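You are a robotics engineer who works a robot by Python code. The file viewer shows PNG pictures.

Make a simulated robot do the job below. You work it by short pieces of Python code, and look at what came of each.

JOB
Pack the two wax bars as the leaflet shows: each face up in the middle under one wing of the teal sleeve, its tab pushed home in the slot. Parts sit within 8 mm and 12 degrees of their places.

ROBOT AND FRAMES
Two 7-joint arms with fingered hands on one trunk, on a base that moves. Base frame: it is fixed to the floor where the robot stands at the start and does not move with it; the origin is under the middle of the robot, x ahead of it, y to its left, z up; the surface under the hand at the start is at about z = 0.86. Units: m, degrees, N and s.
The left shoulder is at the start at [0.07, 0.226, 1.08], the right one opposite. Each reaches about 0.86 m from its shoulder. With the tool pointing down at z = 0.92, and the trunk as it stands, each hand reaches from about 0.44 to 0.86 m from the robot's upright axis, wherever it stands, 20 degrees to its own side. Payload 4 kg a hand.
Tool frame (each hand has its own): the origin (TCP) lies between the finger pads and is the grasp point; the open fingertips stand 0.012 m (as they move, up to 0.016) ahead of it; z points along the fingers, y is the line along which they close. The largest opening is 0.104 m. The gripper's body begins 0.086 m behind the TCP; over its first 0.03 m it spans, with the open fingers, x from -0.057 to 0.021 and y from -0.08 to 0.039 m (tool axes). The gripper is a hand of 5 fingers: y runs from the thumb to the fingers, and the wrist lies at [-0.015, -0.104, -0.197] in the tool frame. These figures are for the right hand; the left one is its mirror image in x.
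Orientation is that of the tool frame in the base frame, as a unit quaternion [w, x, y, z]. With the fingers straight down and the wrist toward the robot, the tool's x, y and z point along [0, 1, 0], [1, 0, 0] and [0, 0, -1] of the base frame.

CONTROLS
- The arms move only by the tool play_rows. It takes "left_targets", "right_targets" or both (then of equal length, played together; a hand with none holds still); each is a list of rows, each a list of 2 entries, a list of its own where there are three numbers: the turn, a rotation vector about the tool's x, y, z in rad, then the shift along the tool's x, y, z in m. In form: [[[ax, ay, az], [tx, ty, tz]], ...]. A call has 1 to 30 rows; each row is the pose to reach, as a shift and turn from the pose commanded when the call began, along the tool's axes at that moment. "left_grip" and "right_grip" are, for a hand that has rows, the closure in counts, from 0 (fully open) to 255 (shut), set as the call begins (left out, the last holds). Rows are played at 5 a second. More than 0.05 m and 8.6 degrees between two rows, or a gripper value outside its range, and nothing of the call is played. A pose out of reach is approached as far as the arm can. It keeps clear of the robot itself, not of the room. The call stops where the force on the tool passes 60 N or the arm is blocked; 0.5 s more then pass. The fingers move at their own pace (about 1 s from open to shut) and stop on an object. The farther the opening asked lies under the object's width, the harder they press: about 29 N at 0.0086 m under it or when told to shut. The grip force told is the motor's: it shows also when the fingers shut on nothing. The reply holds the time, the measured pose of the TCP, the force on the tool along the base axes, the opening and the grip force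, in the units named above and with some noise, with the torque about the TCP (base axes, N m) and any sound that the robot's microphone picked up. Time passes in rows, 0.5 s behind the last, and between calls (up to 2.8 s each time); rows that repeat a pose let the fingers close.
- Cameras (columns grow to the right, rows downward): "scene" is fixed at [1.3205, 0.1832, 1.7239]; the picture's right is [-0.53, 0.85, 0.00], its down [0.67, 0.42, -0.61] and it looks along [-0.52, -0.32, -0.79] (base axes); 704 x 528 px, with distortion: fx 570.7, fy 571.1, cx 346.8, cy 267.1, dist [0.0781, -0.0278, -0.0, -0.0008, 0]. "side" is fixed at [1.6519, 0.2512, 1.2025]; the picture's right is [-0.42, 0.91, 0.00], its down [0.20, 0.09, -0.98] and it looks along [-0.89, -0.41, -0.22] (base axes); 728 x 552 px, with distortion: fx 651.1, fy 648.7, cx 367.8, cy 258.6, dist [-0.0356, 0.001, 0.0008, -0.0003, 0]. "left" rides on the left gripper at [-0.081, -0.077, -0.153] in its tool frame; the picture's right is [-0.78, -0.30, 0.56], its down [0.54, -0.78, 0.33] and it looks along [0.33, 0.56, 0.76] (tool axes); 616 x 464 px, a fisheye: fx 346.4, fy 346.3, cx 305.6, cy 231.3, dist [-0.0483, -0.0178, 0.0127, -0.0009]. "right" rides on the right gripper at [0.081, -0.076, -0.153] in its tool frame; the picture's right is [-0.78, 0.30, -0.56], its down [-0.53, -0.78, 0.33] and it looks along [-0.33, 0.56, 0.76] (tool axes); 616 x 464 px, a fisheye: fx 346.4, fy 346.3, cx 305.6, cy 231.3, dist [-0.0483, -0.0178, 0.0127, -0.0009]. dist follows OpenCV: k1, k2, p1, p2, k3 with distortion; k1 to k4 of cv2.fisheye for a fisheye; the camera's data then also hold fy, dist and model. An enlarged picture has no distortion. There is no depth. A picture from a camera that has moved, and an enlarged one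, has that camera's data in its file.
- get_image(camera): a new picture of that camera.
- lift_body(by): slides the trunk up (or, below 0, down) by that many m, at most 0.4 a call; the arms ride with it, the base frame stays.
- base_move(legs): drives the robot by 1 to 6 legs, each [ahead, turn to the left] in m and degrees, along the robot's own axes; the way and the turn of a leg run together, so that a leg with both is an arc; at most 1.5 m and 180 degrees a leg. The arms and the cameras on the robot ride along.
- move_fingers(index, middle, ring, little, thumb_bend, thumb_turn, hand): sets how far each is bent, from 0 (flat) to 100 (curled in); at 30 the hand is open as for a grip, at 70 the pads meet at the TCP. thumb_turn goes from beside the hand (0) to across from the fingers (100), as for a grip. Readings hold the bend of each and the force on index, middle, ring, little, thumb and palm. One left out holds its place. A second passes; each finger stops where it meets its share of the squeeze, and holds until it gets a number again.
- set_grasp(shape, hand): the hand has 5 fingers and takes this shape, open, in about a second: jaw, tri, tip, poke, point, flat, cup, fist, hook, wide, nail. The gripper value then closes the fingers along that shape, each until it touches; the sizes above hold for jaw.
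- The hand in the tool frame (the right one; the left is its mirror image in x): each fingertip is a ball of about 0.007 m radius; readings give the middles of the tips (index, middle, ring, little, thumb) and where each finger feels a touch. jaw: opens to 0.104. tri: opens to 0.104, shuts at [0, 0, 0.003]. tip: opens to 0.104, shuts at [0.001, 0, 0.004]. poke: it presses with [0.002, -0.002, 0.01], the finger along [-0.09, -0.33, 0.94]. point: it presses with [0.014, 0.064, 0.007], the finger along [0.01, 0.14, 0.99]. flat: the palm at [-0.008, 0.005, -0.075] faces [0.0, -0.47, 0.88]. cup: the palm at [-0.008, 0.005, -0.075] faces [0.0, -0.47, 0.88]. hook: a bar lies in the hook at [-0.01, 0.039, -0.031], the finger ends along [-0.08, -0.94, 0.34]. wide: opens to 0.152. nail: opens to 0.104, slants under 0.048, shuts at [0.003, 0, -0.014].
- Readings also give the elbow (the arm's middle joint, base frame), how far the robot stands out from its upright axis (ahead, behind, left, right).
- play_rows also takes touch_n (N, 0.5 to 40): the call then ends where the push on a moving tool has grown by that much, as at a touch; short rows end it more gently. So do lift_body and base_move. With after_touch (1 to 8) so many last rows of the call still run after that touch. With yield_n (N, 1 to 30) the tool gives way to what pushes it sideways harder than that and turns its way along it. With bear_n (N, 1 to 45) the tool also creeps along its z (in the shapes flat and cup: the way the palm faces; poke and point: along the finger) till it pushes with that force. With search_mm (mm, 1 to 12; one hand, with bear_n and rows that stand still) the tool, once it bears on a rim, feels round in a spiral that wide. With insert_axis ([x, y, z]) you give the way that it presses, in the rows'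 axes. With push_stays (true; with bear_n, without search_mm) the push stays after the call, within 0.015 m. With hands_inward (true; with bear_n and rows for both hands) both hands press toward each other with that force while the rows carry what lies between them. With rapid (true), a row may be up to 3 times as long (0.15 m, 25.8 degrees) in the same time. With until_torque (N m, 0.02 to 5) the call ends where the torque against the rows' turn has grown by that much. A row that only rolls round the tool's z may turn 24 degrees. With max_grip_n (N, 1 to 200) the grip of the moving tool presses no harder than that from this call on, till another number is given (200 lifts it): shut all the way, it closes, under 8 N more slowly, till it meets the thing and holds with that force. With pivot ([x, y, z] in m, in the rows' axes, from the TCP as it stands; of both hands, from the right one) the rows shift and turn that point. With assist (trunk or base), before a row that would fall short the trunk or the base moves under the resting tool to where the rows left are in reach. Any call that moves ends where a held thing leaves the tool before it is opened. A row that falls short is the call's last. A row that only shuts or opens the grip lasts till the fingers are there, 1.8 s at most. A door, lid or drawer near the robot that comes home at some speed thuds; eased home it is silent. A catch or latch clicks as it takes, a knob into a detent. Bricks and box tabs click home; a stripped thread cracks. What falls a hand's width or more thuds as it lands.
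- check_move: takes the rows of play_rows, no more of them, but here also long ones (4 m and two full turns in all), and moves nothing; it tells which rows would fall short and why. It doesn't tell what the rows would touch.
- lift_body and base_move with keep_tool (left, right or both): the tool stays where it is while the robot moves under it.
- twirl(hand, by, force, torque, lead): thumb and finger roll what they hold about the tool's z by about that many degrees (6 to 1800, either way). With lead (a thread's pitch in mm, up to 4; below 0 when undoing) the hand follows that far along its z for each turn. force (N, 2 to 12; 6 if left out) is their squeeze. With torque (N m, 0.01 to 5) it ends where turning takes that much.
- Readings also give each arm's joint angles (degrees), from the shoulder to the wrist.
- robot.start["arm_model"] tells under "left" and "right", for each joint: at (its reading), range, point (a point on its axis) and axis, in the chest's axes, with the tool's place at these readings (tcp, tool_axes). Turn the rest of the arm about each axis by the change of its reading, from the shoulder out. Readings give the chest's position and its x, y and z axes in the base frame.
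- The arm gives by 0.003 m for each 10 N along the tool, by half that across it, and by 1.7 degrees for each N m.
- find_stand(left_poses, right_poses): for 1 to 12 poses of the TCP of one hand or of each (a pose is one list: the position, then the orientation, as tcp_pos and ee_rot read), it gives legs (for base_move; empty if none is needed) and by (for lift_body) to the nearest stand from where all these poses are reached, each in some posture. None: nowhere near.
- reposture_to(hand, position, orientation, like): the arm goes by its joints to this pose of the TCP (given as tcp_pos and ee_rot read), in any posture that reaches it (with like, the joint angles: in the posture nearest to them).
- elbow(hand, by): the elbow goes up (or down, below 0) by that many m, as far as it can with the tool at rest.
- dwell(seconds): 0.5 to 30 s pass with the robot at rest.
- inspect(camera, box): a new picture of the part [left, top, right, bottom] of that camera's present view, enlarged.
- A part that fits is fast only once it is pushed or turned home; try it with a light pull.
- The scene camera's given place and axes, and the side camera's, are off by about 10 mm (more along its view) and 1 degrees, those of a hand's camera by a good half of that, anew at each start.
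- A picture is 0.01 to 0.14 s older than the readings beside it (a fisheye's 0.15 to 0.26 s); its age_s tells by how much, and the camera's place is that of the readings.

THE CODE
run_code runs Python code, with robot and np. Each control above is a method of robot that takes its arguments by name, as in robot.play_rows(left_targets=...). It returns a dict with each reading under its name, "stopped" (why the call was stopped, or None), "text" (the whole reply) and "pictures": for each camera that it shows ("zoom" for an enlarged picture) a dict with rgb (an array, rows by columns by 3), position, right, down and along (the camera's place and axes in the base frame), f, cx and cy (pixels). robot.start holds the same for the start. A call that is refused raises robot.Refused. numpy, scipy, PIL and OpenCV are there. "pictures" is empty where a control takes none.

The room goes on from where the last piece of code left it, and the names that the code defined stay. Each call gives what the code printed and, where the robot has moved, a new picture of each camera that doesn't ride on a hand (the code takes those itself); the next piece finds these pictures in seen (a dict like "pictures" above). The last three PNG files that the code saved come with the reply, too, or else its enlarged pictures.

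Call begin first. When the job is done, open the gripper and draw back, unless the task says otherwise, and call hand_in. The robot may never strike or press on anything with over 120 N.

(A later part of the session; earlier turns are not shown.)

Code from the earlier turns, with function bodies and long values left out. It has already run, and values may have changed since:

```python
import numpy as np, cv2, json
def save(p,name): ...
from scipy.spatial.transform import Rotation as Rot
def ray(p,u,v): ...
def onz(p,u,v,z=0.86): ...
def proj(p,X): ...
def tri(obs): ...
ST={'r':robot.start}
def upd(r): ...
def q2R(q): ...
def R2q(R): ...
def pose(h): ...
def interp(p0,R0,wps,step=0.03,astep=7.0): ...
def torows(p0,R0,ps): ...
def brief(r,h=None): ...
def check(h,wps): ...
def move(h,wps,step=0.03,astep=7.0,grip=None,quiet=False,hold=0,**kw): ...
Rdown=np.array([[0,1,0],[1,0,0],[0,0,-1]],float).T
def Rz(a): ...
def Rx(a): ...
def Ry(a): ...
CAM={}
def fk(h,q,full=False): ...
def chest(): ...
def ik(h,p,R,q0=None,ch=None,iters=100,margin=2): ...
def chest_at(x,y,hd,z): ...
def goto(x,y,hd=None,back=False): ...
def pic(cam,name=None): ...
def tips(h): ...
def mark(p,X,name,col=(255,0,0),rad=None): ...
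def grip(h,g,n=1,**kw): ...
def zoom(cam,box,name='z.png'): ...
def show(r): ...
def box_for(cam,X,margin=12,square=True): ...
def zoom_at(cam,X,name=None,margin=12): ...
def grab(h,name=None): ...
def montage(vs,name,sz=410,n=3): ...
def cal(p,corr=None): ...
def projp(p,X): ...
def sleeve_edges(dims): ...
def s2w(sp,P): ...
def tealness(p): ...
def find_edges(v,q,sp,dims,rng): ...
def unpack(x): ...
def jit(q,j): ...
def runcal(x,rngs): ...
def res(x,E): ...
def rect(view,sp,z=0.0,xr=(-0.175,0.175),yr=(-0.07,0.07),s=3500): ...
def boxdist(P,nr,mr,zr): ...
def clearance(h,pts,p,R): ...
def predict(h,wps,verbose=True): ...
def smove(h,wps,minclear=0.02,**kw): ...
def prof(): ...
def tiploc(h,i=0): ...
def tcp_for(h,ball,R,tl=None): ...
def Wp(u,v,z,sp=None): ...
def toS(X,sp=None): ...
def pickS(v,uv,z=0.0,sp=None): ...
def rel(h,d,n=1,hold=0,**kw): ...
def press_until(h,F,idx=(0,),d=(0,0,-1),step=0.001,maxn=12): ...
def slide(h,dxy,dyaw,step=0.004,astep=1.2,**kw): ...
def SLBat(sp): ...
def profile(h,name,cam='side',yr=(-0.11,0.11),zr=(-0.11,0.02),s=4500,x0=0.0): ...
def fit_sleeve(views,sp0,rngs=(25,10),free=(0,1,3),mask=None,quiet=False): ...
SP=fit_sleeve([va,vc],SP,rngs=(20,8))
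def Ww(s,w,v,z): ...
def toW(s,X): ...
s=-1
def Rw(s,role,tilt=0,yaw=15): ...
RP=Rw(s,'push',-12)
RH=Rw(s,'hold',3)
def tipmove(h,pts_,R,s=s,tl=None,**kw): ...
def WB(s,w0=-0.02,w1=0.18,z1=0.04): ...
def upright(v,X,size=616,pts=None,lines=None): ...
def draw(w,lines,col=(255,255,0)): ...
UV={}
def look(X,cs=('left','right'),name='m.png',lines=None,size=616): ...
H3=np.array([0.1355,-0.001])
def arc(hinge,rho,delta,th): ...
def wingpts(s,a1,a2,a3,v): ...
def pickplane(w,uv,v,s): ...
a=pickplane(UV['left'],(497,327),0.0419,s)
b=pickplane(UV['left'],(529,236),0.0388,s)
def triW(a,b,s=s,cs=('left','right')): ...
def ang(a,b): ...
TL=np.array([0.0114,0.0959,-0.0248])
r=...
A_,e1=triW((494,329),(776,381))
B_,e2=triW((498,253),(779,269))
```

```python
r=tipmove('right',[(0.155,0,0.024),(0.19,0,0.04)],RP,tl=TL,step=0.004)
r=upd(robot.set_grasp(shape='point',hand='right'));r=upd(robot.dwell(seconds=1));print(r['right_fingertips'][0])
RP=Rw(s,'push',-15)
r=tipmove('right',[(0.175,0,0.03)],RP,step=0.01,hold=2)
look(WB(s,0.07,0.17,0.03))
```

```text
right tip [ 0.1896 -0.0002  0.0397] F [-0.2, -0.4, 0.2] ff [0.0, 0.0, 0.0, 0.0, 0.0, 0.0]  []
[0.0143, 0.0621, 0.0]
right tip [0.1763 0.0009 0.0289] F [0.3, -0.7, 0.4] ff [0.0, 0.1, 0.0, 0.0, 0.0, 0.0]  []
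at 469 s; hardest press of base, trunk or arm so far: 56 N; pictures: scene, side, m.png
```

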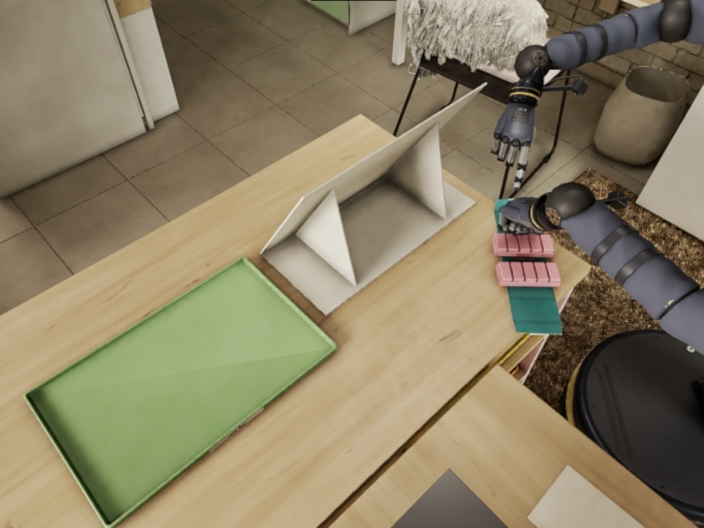

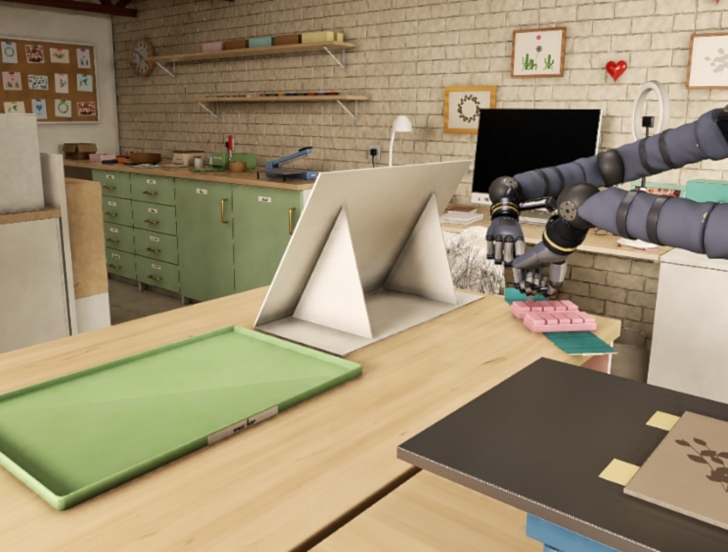

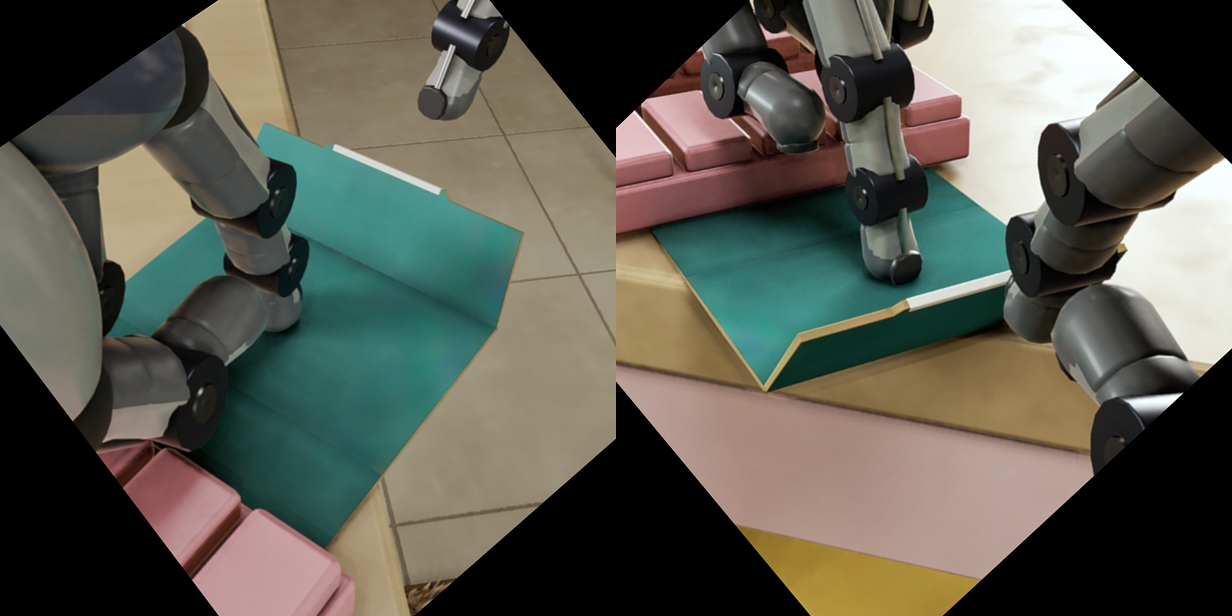

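```python
A_,e1=triW((496,327),(765,385));B_,e2=triW((521,233),(800,334));print(A_,e1,B_,e2,ang(A_,B_))
r=upd(robot.dwell(seconds=4));look(WB(s,0.07,0.17,0.03),name='z1.png')
TL=tiploc('right')
r=tipmove('right',[(0.172,0,0.008),arc(H3,0.018,0.0095,50)],RP,tl=TL,step=0.004)
for ths in ((65,80,90),(100,110),(120,130)):
    r=tipmove('right',[arc(H3,0.018,0.009,t) for t in ths],RP,tl=TL,step=0.002,hold=3);print(ths,r.get('right_mean force'),r.get('right_touch',[0])[0],r['right_fingertips'][0],r['left_finger forces'][0])
look(WB(s,0.07,0.17,0.03))
```

```text
[ 0.1355  0.0409 -0.0006] 0.0006 [0.1486 0.0377 0.0187] 0.0005 55.8
right tip [ 0.1528 -0.0011  0.0064] F [0.1, -0.3, -0.3] ff [0.1, 0.0, 0.0, 0.0, 0.0, 0.1]  []
right tip [ 0.1461 -0.0014  0.0185] F [-1.0, -0.1, 0.2] ff [0.9, 0.1, 0.0, 0.0, 0.0, 0.0]  []
(65, 80, 90) [-1.19, -0.6, -0.28] [0.0179, 0.0683, 0.005] [0.0125, 0.0621, -0.0004] 7.1
right tip [ 0.1358 -0.0007  0.0176] F [-2.1, -0.6, 1.0] ff [1.6, 0.0, 0.1, 0.1, 0.0, 0.0]  []
(100, 110) [-1.64, -0.76, 0.09] [0.0192, 0.068, 0.0048] [0.0136, 0.0634, 0.0005] 5.6
right tip [ 0.1304 -0.0011  0.0203] F [-1.4, -0.8, 1.0] ff [1.5, 0.0, 0.1, 0.0, 0.0, 0.1]  []
(120, 130) [-1.16, -1.21, 0.59] [0.0188, 0.0688, 0.0053] [0.0136, 0.0634, 0.0005] 6.3
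at 482 s; hardest press of base, trunk or arm so far: 56 N; pictures: scene, side, z1.png, m.png
```

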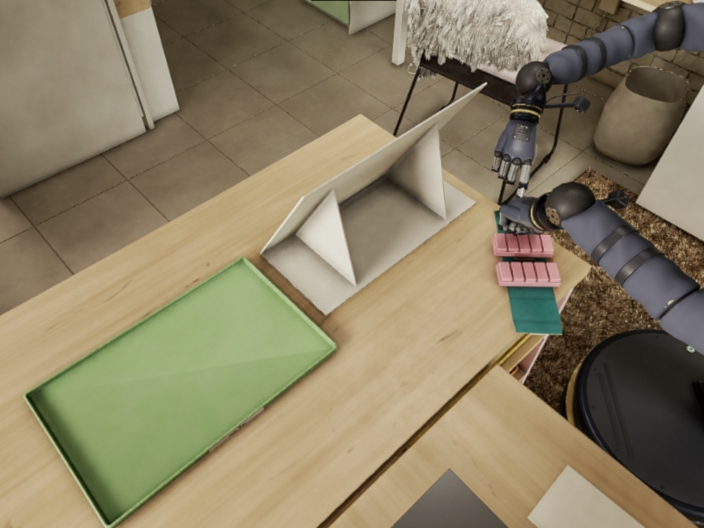

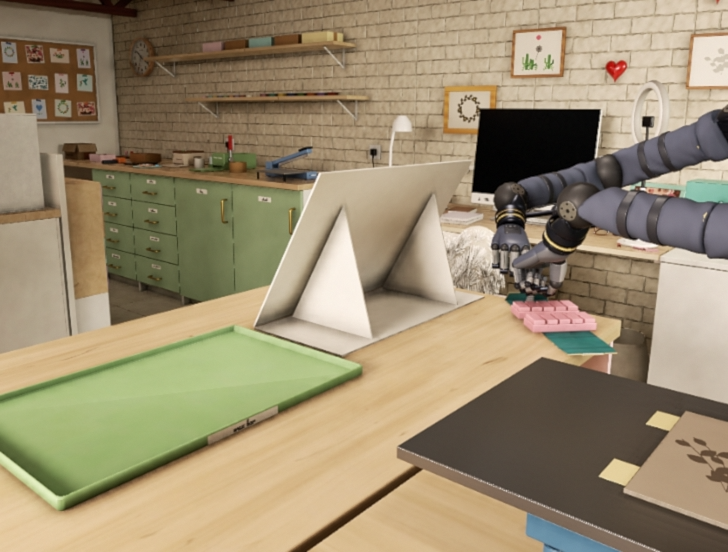

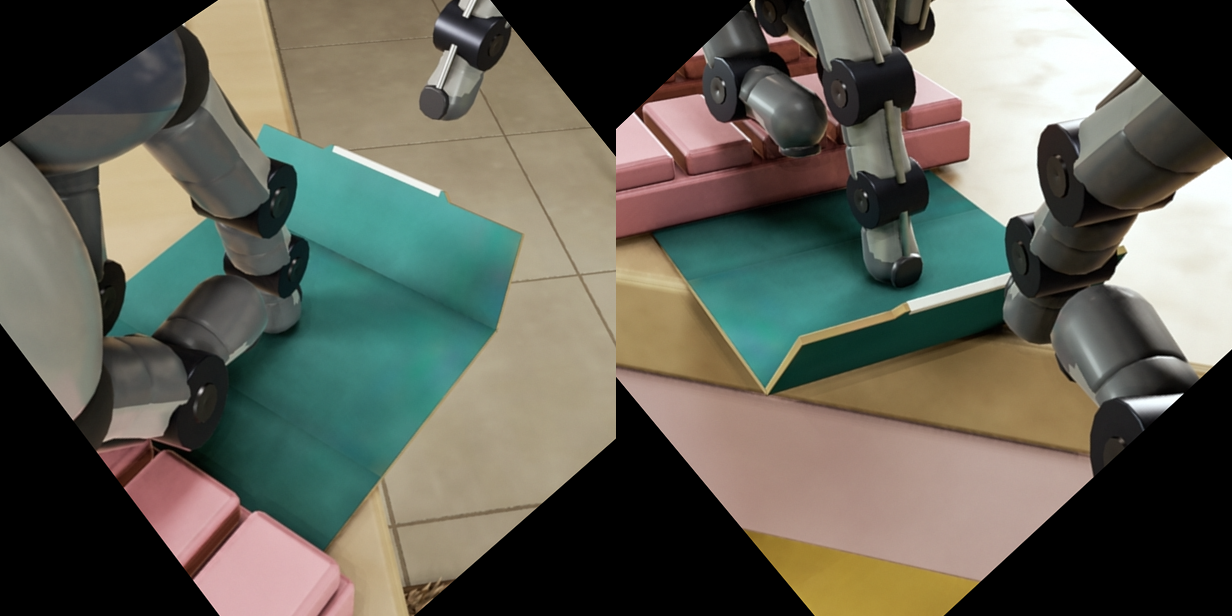

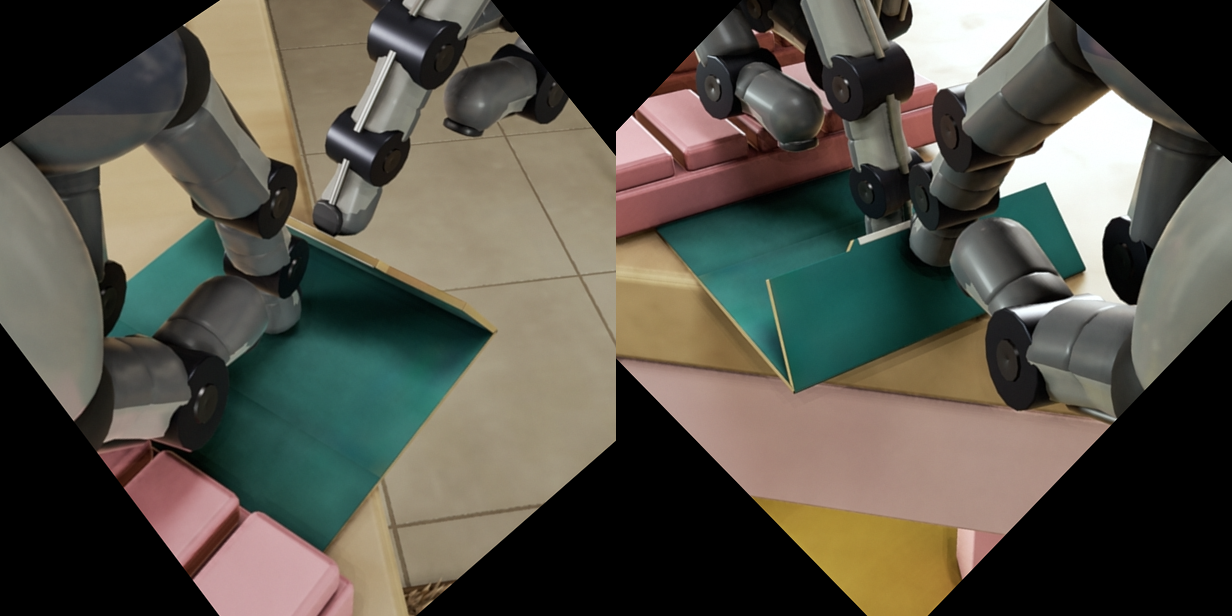

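```python
A_,e1=triW((494,331),(793,391));B_,e2=triW((463,302),(768,280));print(A_,e1,B_,e2,ang(A_,B_))
r=tipmove('right',[arc(H3,0.018,0.009,t) for t in (120,105,90,75,60)]+[(0.175,0,0.025)],RP,tl=TL,step=0.003,hold=2)
look(WB(s,0.07,0.17,0.03))
```

```text
[ 0.1355  0.0403 -0.0019] 0.0012 [0.1216 0.0372 0.0177] 0.0008 125.2
right tip [ 0.1755 -0.0005  0.0244] F [0.4, -0.3, 0.1] ff [0.1, 0.0, 0.0, 0.0, 0.0, 0.0]  []
at 486 s; hardest press of base, trunk or arm so far: 56 N; pictures: scene, side, m.png
```

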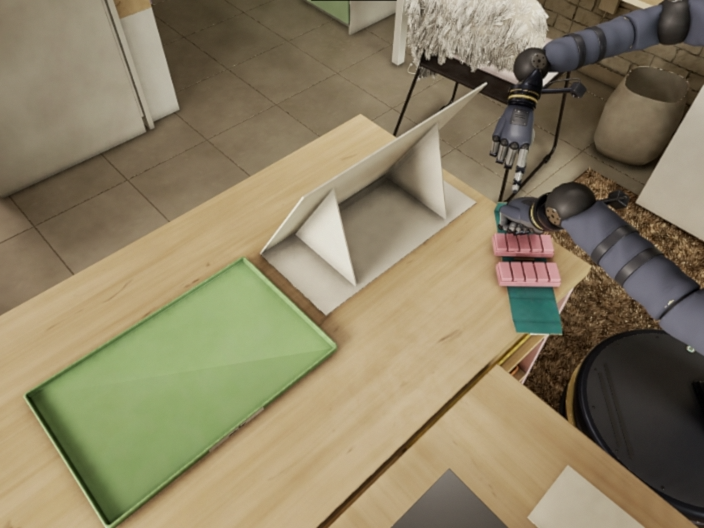

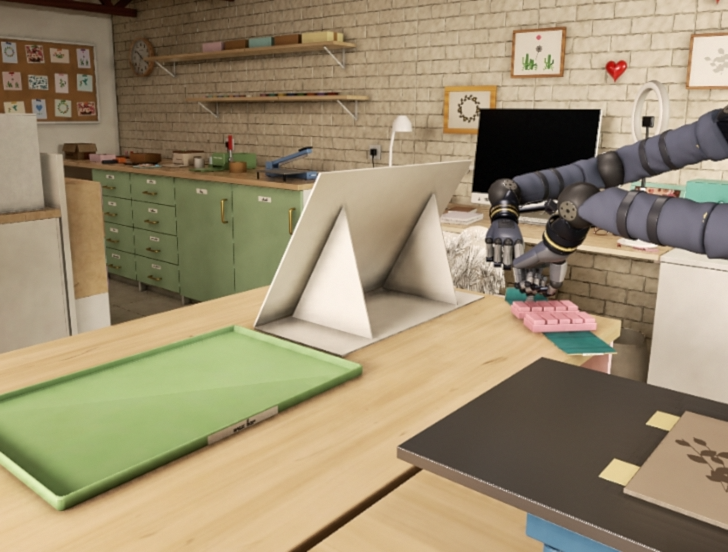

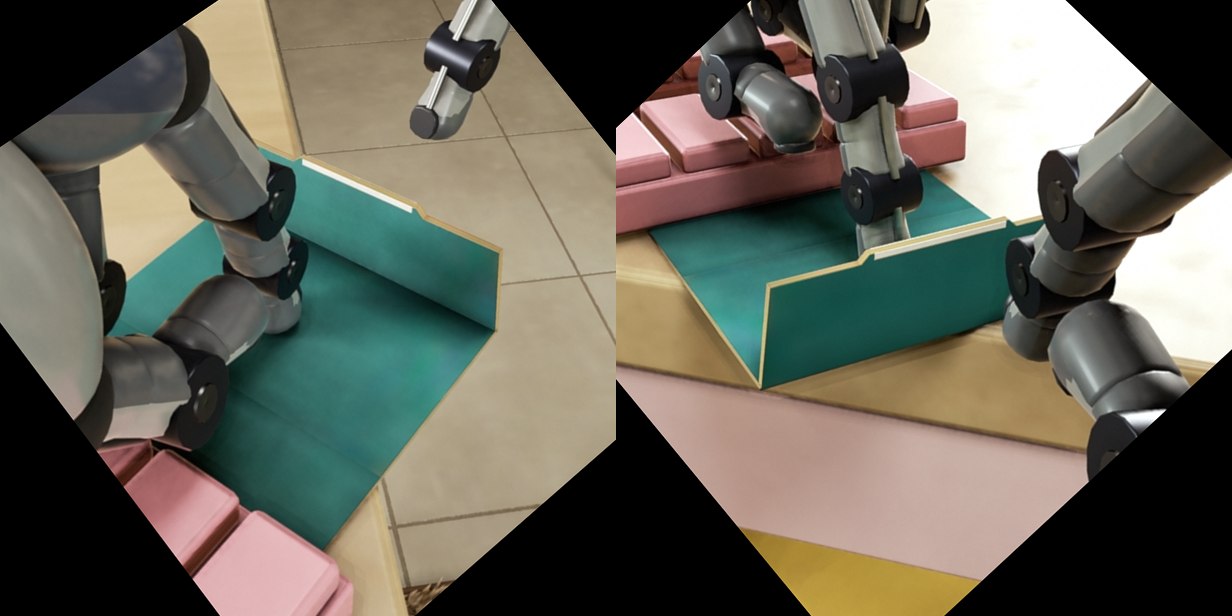

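```python
A_,e1=triW((495,329),(761,386));B_,e2=triW((499,249),(768,286));print(A_,e1,B_,e2,ang(A_,B_))
RP=Rw(s,'push',-18,yaw=5)
r=tipmove('right',[(0.19,0.005,0.0)],RP,step=0.01)
r=rel('left',(0,0,0.012),n=4);print(r['stopped'])
r=tipmove('left',[(0.095,0.0,0.04),(0.07,0.03,0.06)],RH,step=0.01)
def Rside(s,tilt,yaw=0): return Rz(SP[3]-90+s*yaw*-1)@Rdown@Rot.from_euler('x',tilt,degrees=True).as_matrix()
RS=Rside(s,-18)
predict('left',[(tcp_for('left',Ww(s,0.07,0.03,0.06),RS),RS),(tcp_for('left',Ww(s,0.07,0.03,0.007),RS),RS)])
for h,R,b in(('left',RS,(0.07,0.03,0.007)),('right',RP,(0.143,0.0,-0.01)),('right',RP,(0.095,0.0,0.04))):
    p=tcp_for(h,Ww(s,*b),R);print(h,'cam',toW(s,p+R@CAM[h][0]),'wrist',toW(s,p+R@np.array([0.015 if h=='left' else -0.015,-0.104,-0.197])))
check('left',[(tcp_for('left',Ww(s,0.07,0.03,0.06),RS),RS),(tcp_for('left',Ww(s,0.07,0.03,0.007),RS),RS)])
```

```text
[ 0.1353  0.0411 -0.0011] 0.0 [0.1361 0.0382 0.0227] 0.0004 88.0
right tip [0.1885 0.0053 0.0005] F [-0.6, 0.0, 0.0] ff [0.0, 0.0, 0.0, 0.0, 0.0, 0.0]  []
None
left tip [0.0715 0.0298 0.0586] F [0.3, 0.4, 0.2] ff [0.0, 0.0, 0.0, 0.0, 0.0, 0.0]  []
left pred elbow [0.65  0.441 0.96 ] q [ 46.  10. -84. 109.  -8. -99.  83.] err 0.0000 {'press': 0.225, 'bed': 0.273, 'stand': 0.185, 'rib': 0.163}
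left cam [[0.1365 0.2108 0.1061]] wrist [[0.0418 0.2487 0.1428]]
right cam [[0.3167 0.0827 0.0905]] wrist [[ 0.3632 -0.0101  0.1256]]
right cam [[0.2687 0.0827 0.1405]] wrist [[ 0.3152 -0.0101  0.1756]]
every row is in reach
left fingertips at the last pose, as now bent (base frame): [[0.471, 0.085, 0.871], [0.449, 0.169, 0.905], [0.461, 0.18, 0.909], [0.47, 0.188, 0.912], [0.449, 0.116, 0.887]]
at 491 s; hardest press of base, trunk or arm so far: 56 N; pictures: scene, side
```

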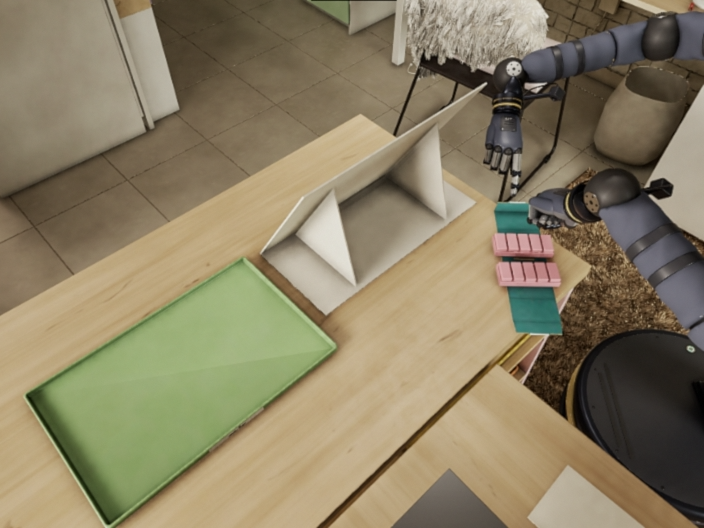

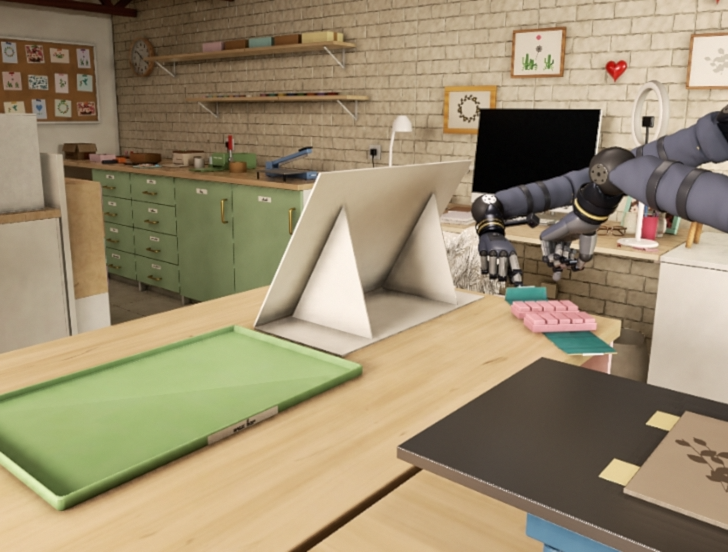

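```python
r=tipmove('left',[(0.07,0.032,0.06)],RS,step=0.01,astep=5);print(r['left_elbow'],r['left_joint angles'])
r=tipmove('left',[(0.0705,0.031,0.014)],RS,step=0.006,hold=2)
look(WB(s,0.03,0.15,0.04),cs=('left','right'),lines=[wingpts(s,0,0,88,0.0419)])
look(WB(s,-0.05,0.15,0.04),cs=('scene','side'),name='z1.png',lines=[wingpts(s,0,0,88,0.0419),wingpts(s,0,0,88,-0.0419)])
```

```text
left tip [0.0701 0.0325 0.0625] F [0.6, -1.4, 0.2] ff [0.0, 0.0, 0.0, 0.0, 0.1, 0.0]  []
[0.6481, 0.4297, 0.9728] [48.3, 8.5, -81.1, 113.8, -5.8, -104.4, 79.9]
left tip [0.0682 0.0328 0.0137] F [-0.1, 0.7, -0.2] ff [0.1, 0.0, 0.0, 0.0, 0.1, 0.0]  []
at 497 s; hardest press of base, trunk or arm so far: 56 N; pictures: scene, side, m.png, z1.png
```

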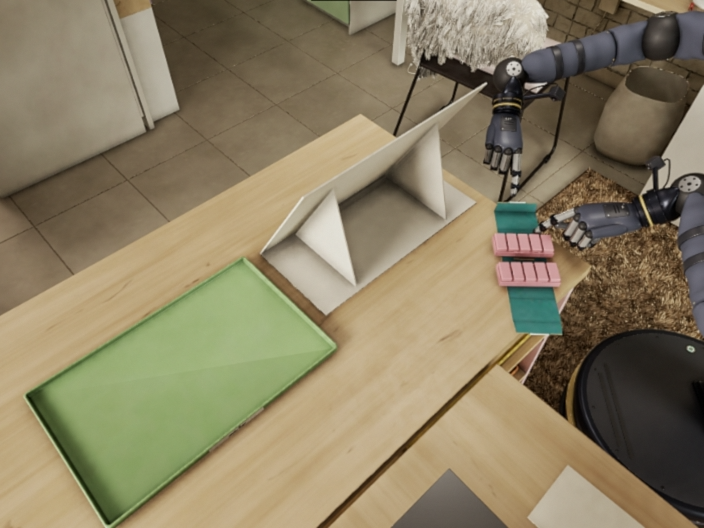

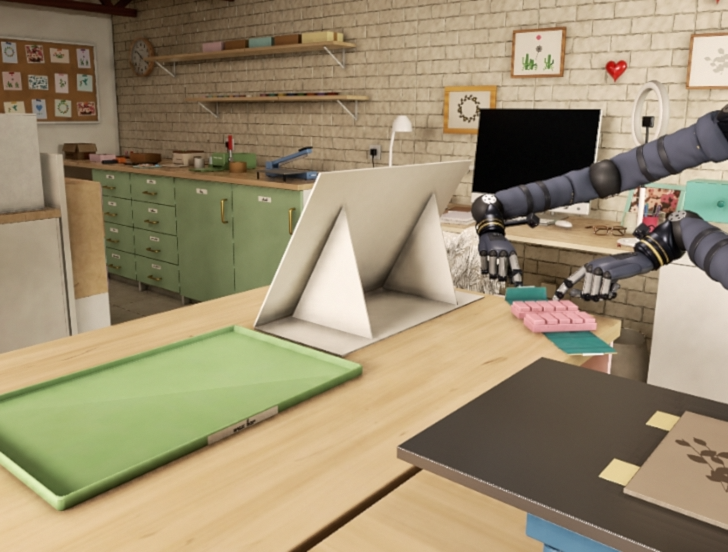

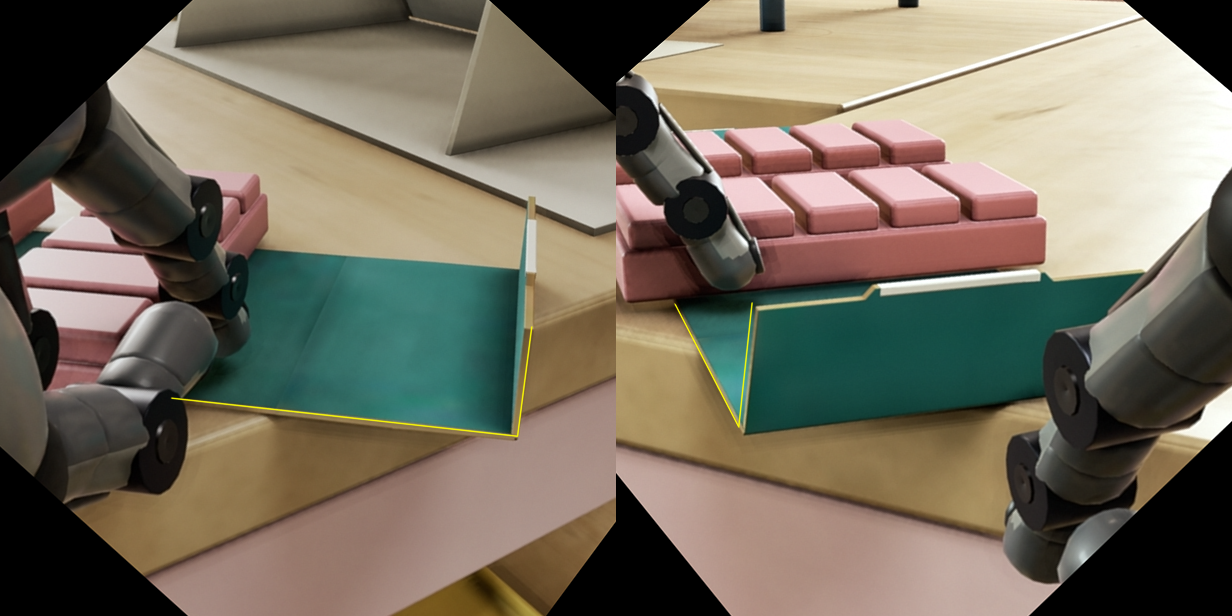

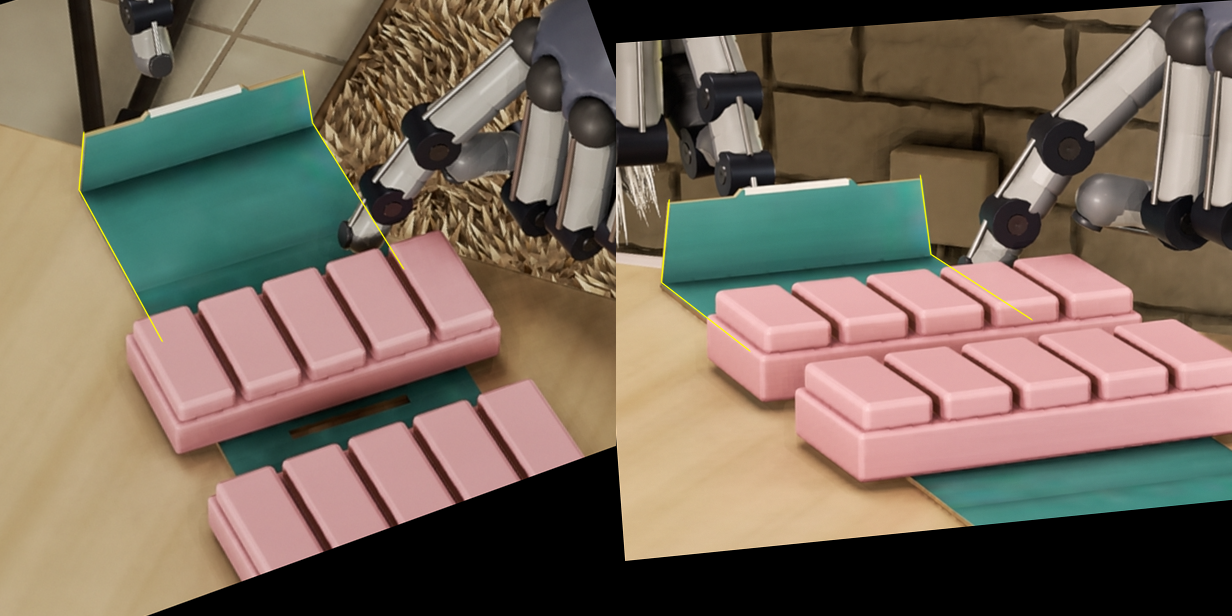

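```python
r=tipmove('left',[(0.0715,0.031,0.0095)],RS,step=0.002,hold=1)
r=press_until('left',7);print(toW(s,tips('left')[0]),r.get('left_touch'))
H2=np.array([0.0845,-0.001])
def topball(th,t,elev=57):
    a=np.radians(th);f=np.array([np.cos(a),np.sin(a)]);no=np.array([np.sin(a),-np.cos(a)])
    if th>=elev: b=H2+(0.052-t)*f+0.0095*no
    else:
        e=np.radians(elev);K=H2+0.052*f+0.001*no;b=K+0.0085*np.array([np.sin(e),-np.cos(e)])-t*np.array([np.cos(e),np.sin(e)])
    return (b[0],0.012,b[1])
TL=tiploc('right')
r=tipmove('right',[(0.165,0.012,-0.016),topball(-4,0.005)],RP,tl=TL,step=0.004,hold=1)
for ths in ((0,8,16),(24,32,40),(48,56)):
    r=tipmove('right',[topball(t,0.005+t*0.0001) for t in ths],RP,tl=TL,step=0.003,hold=2);print(ths,r.get('right_mean force'),r.get('right_touch',[0])[0],r['left_finger forces'][0])
look(WB(s,0.03,0.15,0.06),lines=[wingpts(s,0,56,88,0.0419)])
```

```text
left tip [0.0727 0.0292 0.0089] F [0.8, 1.1, 0.6] ff [0.1, 0.1, 0.1, 0.1, 0.1, 0.0]  []
press 10 [0.4495, 0.1402, 0.8439] [7.0, 0.0, 0.1, 0.0, 0.0, 0.0] [0.0, 1.3, 6.4] None
[[0.0733 0.0287 0.0018]] [[-0.0138, 0.0625, 0.0045], None, None, None, None]
right tip [ 0.1418  0.0124 -0.0141] F [0.1, -0.6, 0.1] ff [0.0, 0.0, 0.0, 0.1, 0.0, 0.1]  []
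right tip [0.1382 0.0107 0.0033] F [-2.8, -0.7, 0.4] ff [2.3, 0.0, 0.1, 0.1, 0.1, 0.1]  []
(0, 8, 16) [-2.05, -1.02, -0.18] [0.0154, 0.0679, -0.0051] 6.8
right tip [0.1244 0.0127 0.017 ] F [-1.0, 0.0, -0.7] ff [0.5, 0.0, 0.0, 0.1, 0.1, 0.0]  []
(24, 32, 40) [-0.77, 0.23, -0.55] [0.0138, 0.0675, -0.0109] 8.2
right tip [0.1154 0.0104 0.0311] F [0.5, -0.3, -0.5] ff [0.5, 0.1, 0.1, 0.1, 0.0, 0.1]  []
(48, 56) [-0.28, 0.21, -0.45] [0.014, 0.0694, -0.0109] 7.0
at 513 s; hardest press of base, trunk or arm so far: 56 N; pictures: scene, side, m.png
```

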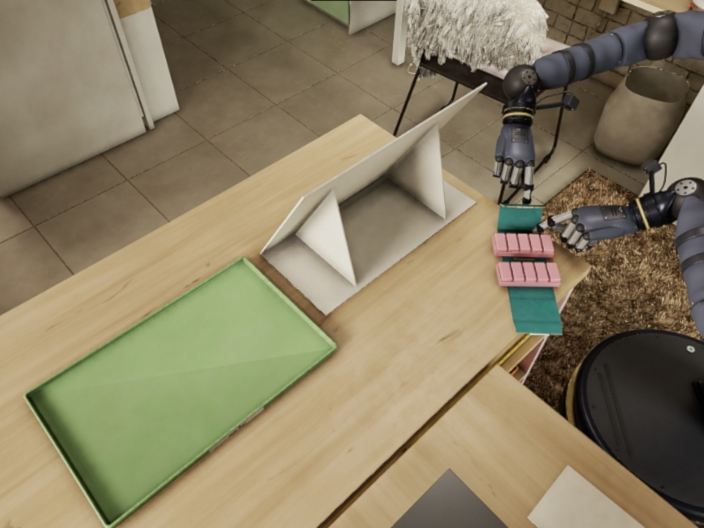

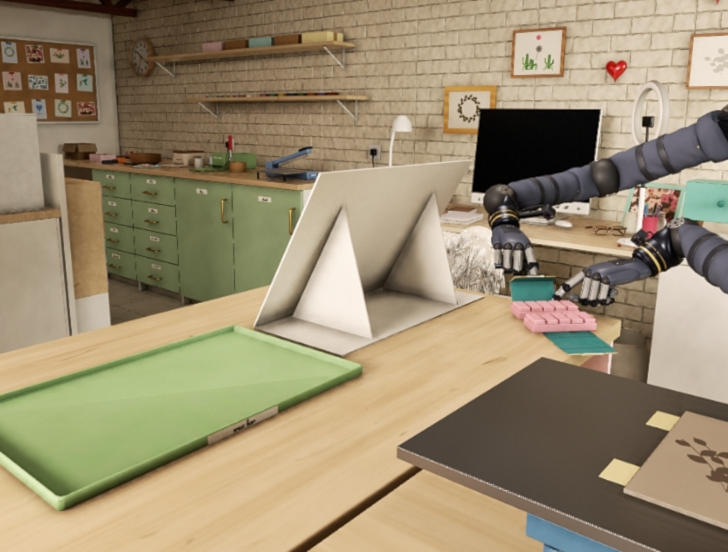

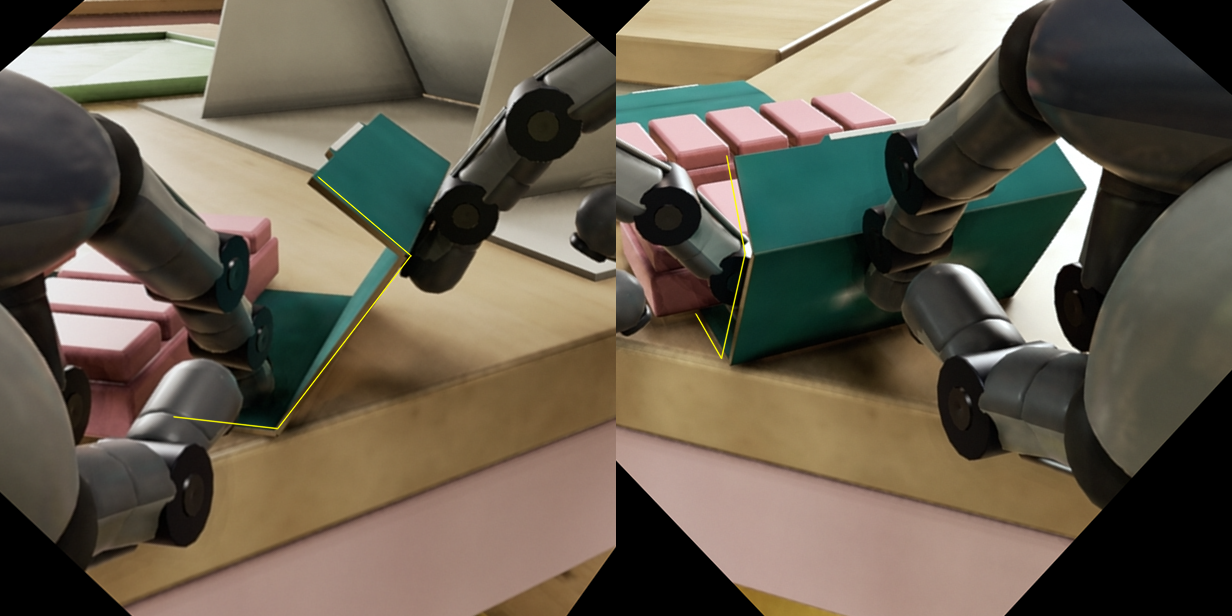

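```python
r=tipmove('right',[topball(t,0.011) for t in (64,72,80,87)],RP,tl=TL,step=0.003,hold=3);print(r.get('right_mean force'),r.get('right_touch',[0])[0],r['left_finger forces'][0])
look(WB(s,0.03,0.13,0.06),lines=[wingpts(s,0,90,88,0.0419)])
look(WB(s,-0.05,0.12,0.06),cs=('scene','side'),name='z1.png',lines=[wingpts(s,0,90,88,0.0419),wingpts(s,0,90,88,-0.0419)])
```

```text
right tip [0.0944 0.0125 0.0411] F [-0.7, -0.2, -0.5] ff [0.6, 0.0, 0.0, 0.1, 0.0, 0.0]  []
[-0.66, 0.01, -0.22] [0.0093, 0.0702, 0.0052] 7.3
at 516 s; hardest press of base, trunk or arm so far: 56 N; pictures: scene, side, m.png, z1.png
```

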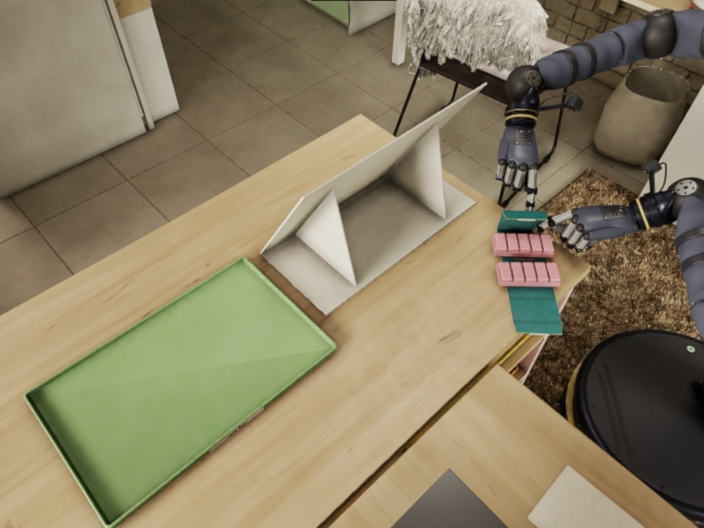

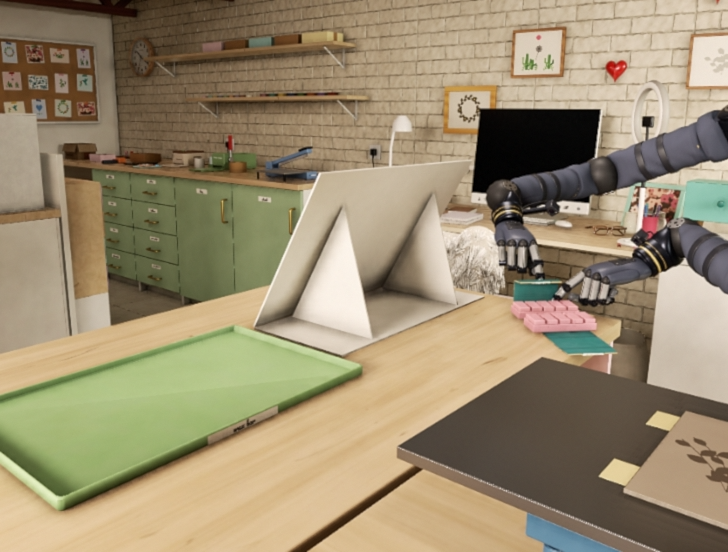

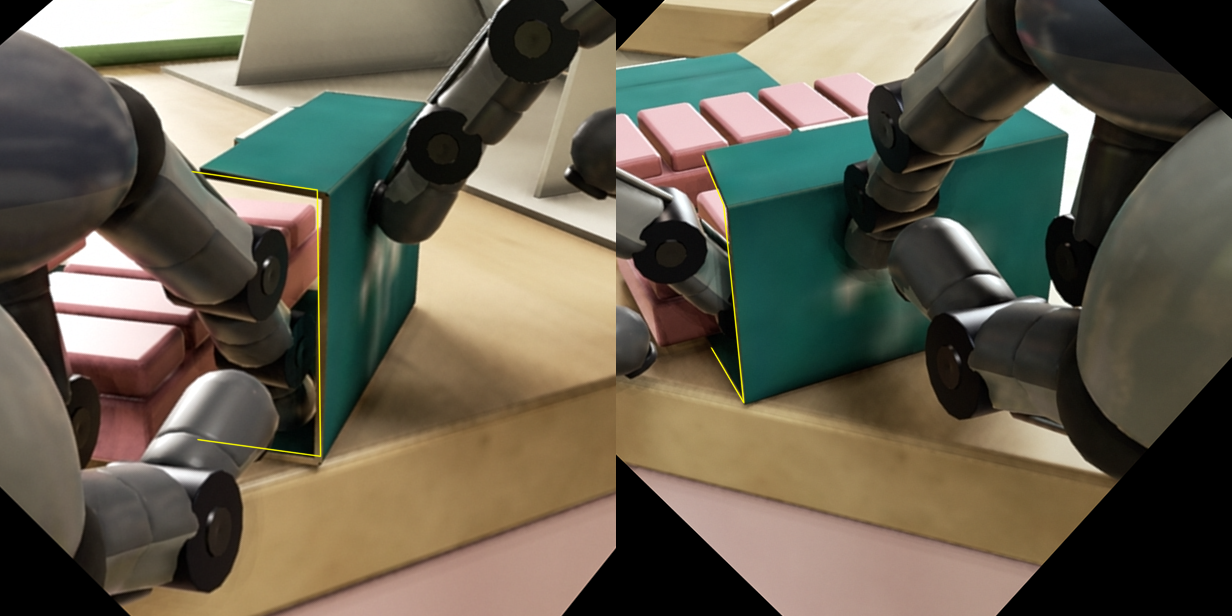

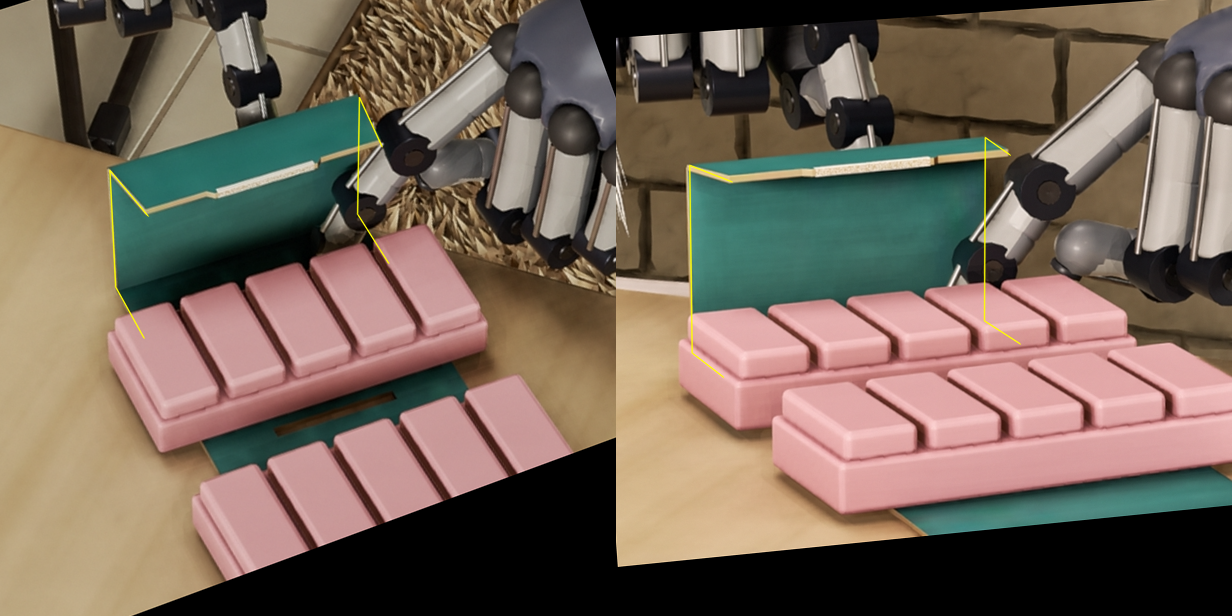

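```python
r=tipmove('right',[topball(t,0.011) for t in (75,65,57)]+[(0.135,0.012,0.02)],RP,tl=TL,step=0.004,hold=2)
look(WB(s,0.03,0.13,0.06),lines=[wingpts(s,0,52,88,0.0419)])
r=rel('left',(0,0,0.012),n=4);print(r['stopped'])
r=tipmove('left',[(0.071,0.05,0.02),(0.071,0.075,0.06),(-0.072,0.06,0.06),(-0.0725,0.030,0.035),(-0.0725,0.028,0.010)],RS,step=0.008,hold=1)
r=press_until('left',5);print(toW(s,tips('left')[0]),r.get('left_touch'))
look(WB(s,-0.04,0.12,0.05),name='z1.png',lines=[wingpts(s,0,52,88,0.0419)])
```

```text
right tip [0.1333 0.0128 0.0202] F [0.6, -0.6, -0.4] ff [0.0, 0.0, 0.0, 0.1, 0.0, 0.0]  []
None
left tip [-0.0709  0.0225  0.0175] F [-0.5, -0.9, -0.1] ff [0.0, 0.1, 0.1, 0.0, 0.1, 0.0]  []
press 12 [0.5793, 0.2075, 0.848] [1.6, 0.0, 0.0, 0.1, 0.0, 0.0] [0.3, -0.2, 1.1] None
[[-0.0725  0.021   0.0054]] [[-0.0134, 0.062, 0.0042], None, None, None, None]
at 536 s; hardest press of base, trunk or arm so far: 56 N; pictures: scene, side, m.png, z1.png
```

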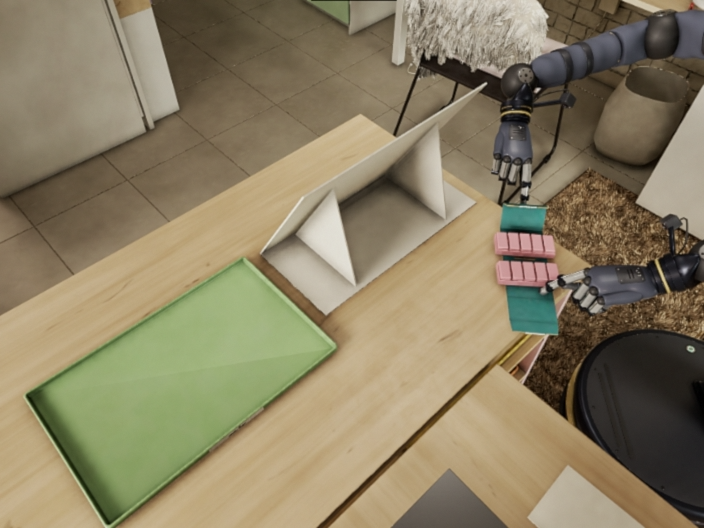

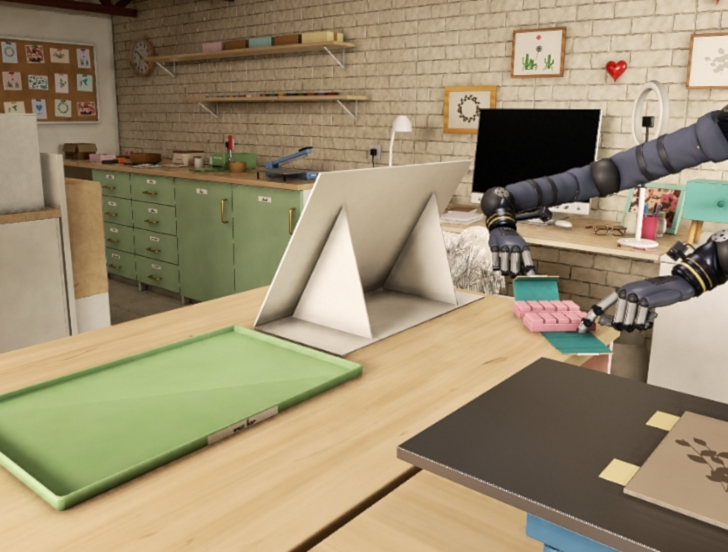

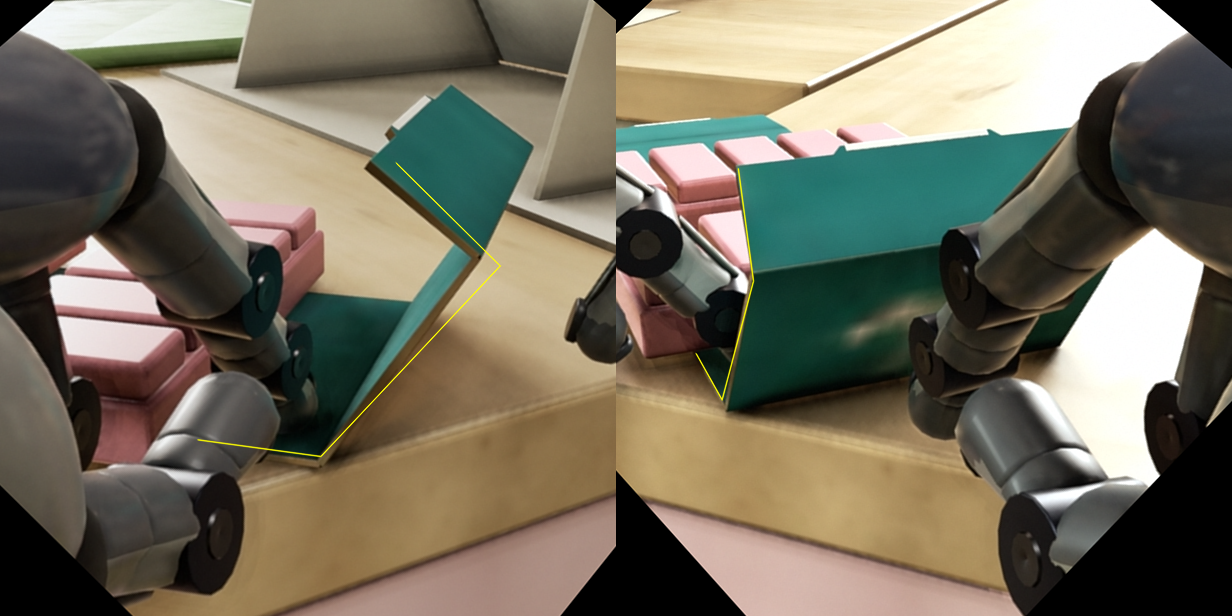

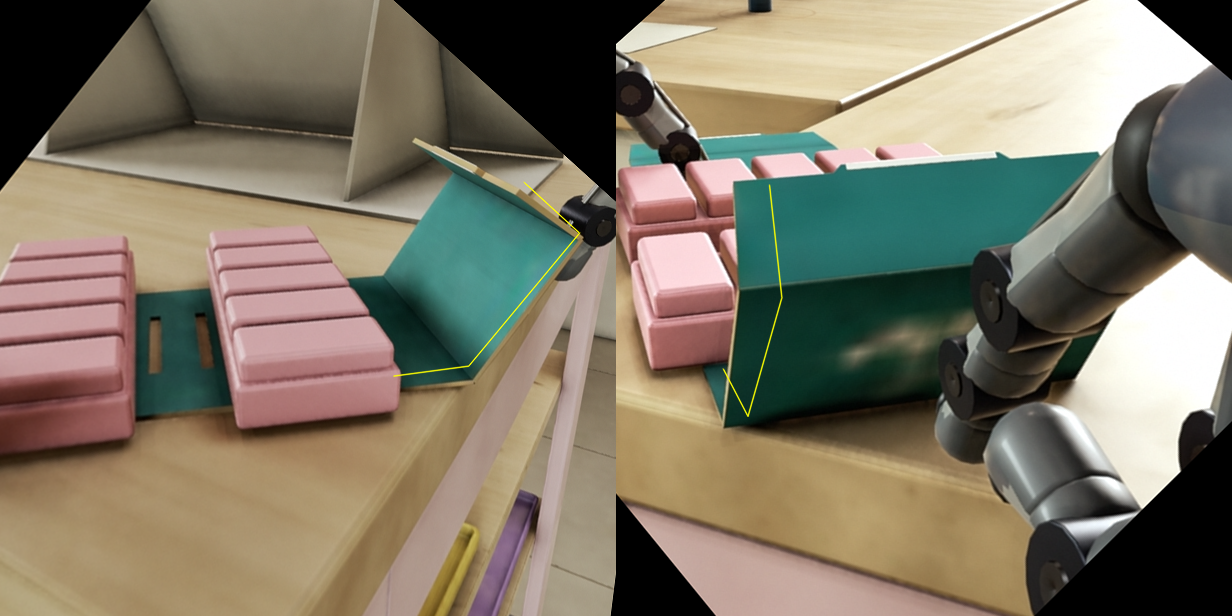

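```python
r=press_until('left',4.5);print(toW(s,tips('left')[0]),r.get('left_touch'))
def refit(mask,rngs=(30,15,8)):
    global SP
    va=zoom_at('side',SLBat(SP),None);vc=zoom_at('scene',SLBat(SP),None)
    SP=fit_sleeve([va,vc],SP,rngs=rngs,mask=mask);return va,vc
refit(lambda P:P[0]>-0.084)
print(toW(s,tips('left')[0]))
def barlines(u0,v0=0,ang=0):
    c=np.array([[-1,-1],[1,-1],[1,1],[-1,1],[-1,-1]])*np.array([0.0215,0.0545]);c=c@Rz(ang)[:2,:2].T+[u0,v0]
    return [s2w(SP,np.c_[c,np.full(5,0.0125)])]
def slotlines(): return [s2w(SP,np.array([[k*0.006,-.02],[k*0.010,-.02],[k*0.010,.02],[k*0.006,.02],[k*0.006,-.02]])) for k in(-1,1)]
L=[wingpts(s,0,57,88,0.0419),wingpts(s,0,57,88,-0.0419)]+slotlines()+barlines(0.035)+barlines(-0.035)
look(WB(s,-0.06,0.12,0.05),name='m.png',lines=L)
look(WB(s,-0.16,0.12,0.05),cs=('scene','side'),name='z1.png',lines=L)
```

```text
press 3 [0.5789, 0.2059, 0.8459] [5.1, 0.1, 0.0, 0.0, 0.0, 0.1] [0.0, 2.1, 5.2] None
[[-0.0712  0.0191  0.0042]] [[-0.0142, 0.0618, 0.005], None, None, None, None]
['side', 'scene'] [35, 36] rms 0.66 [ 0.5455  0.0948  0.8624 27.461 ]
[[-0.0703  0.0216  0.0042]]
at 537 s; hardest press of base, trunk or arm so far: 56 N; pictures: scene, side, m.png, z1.png
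```

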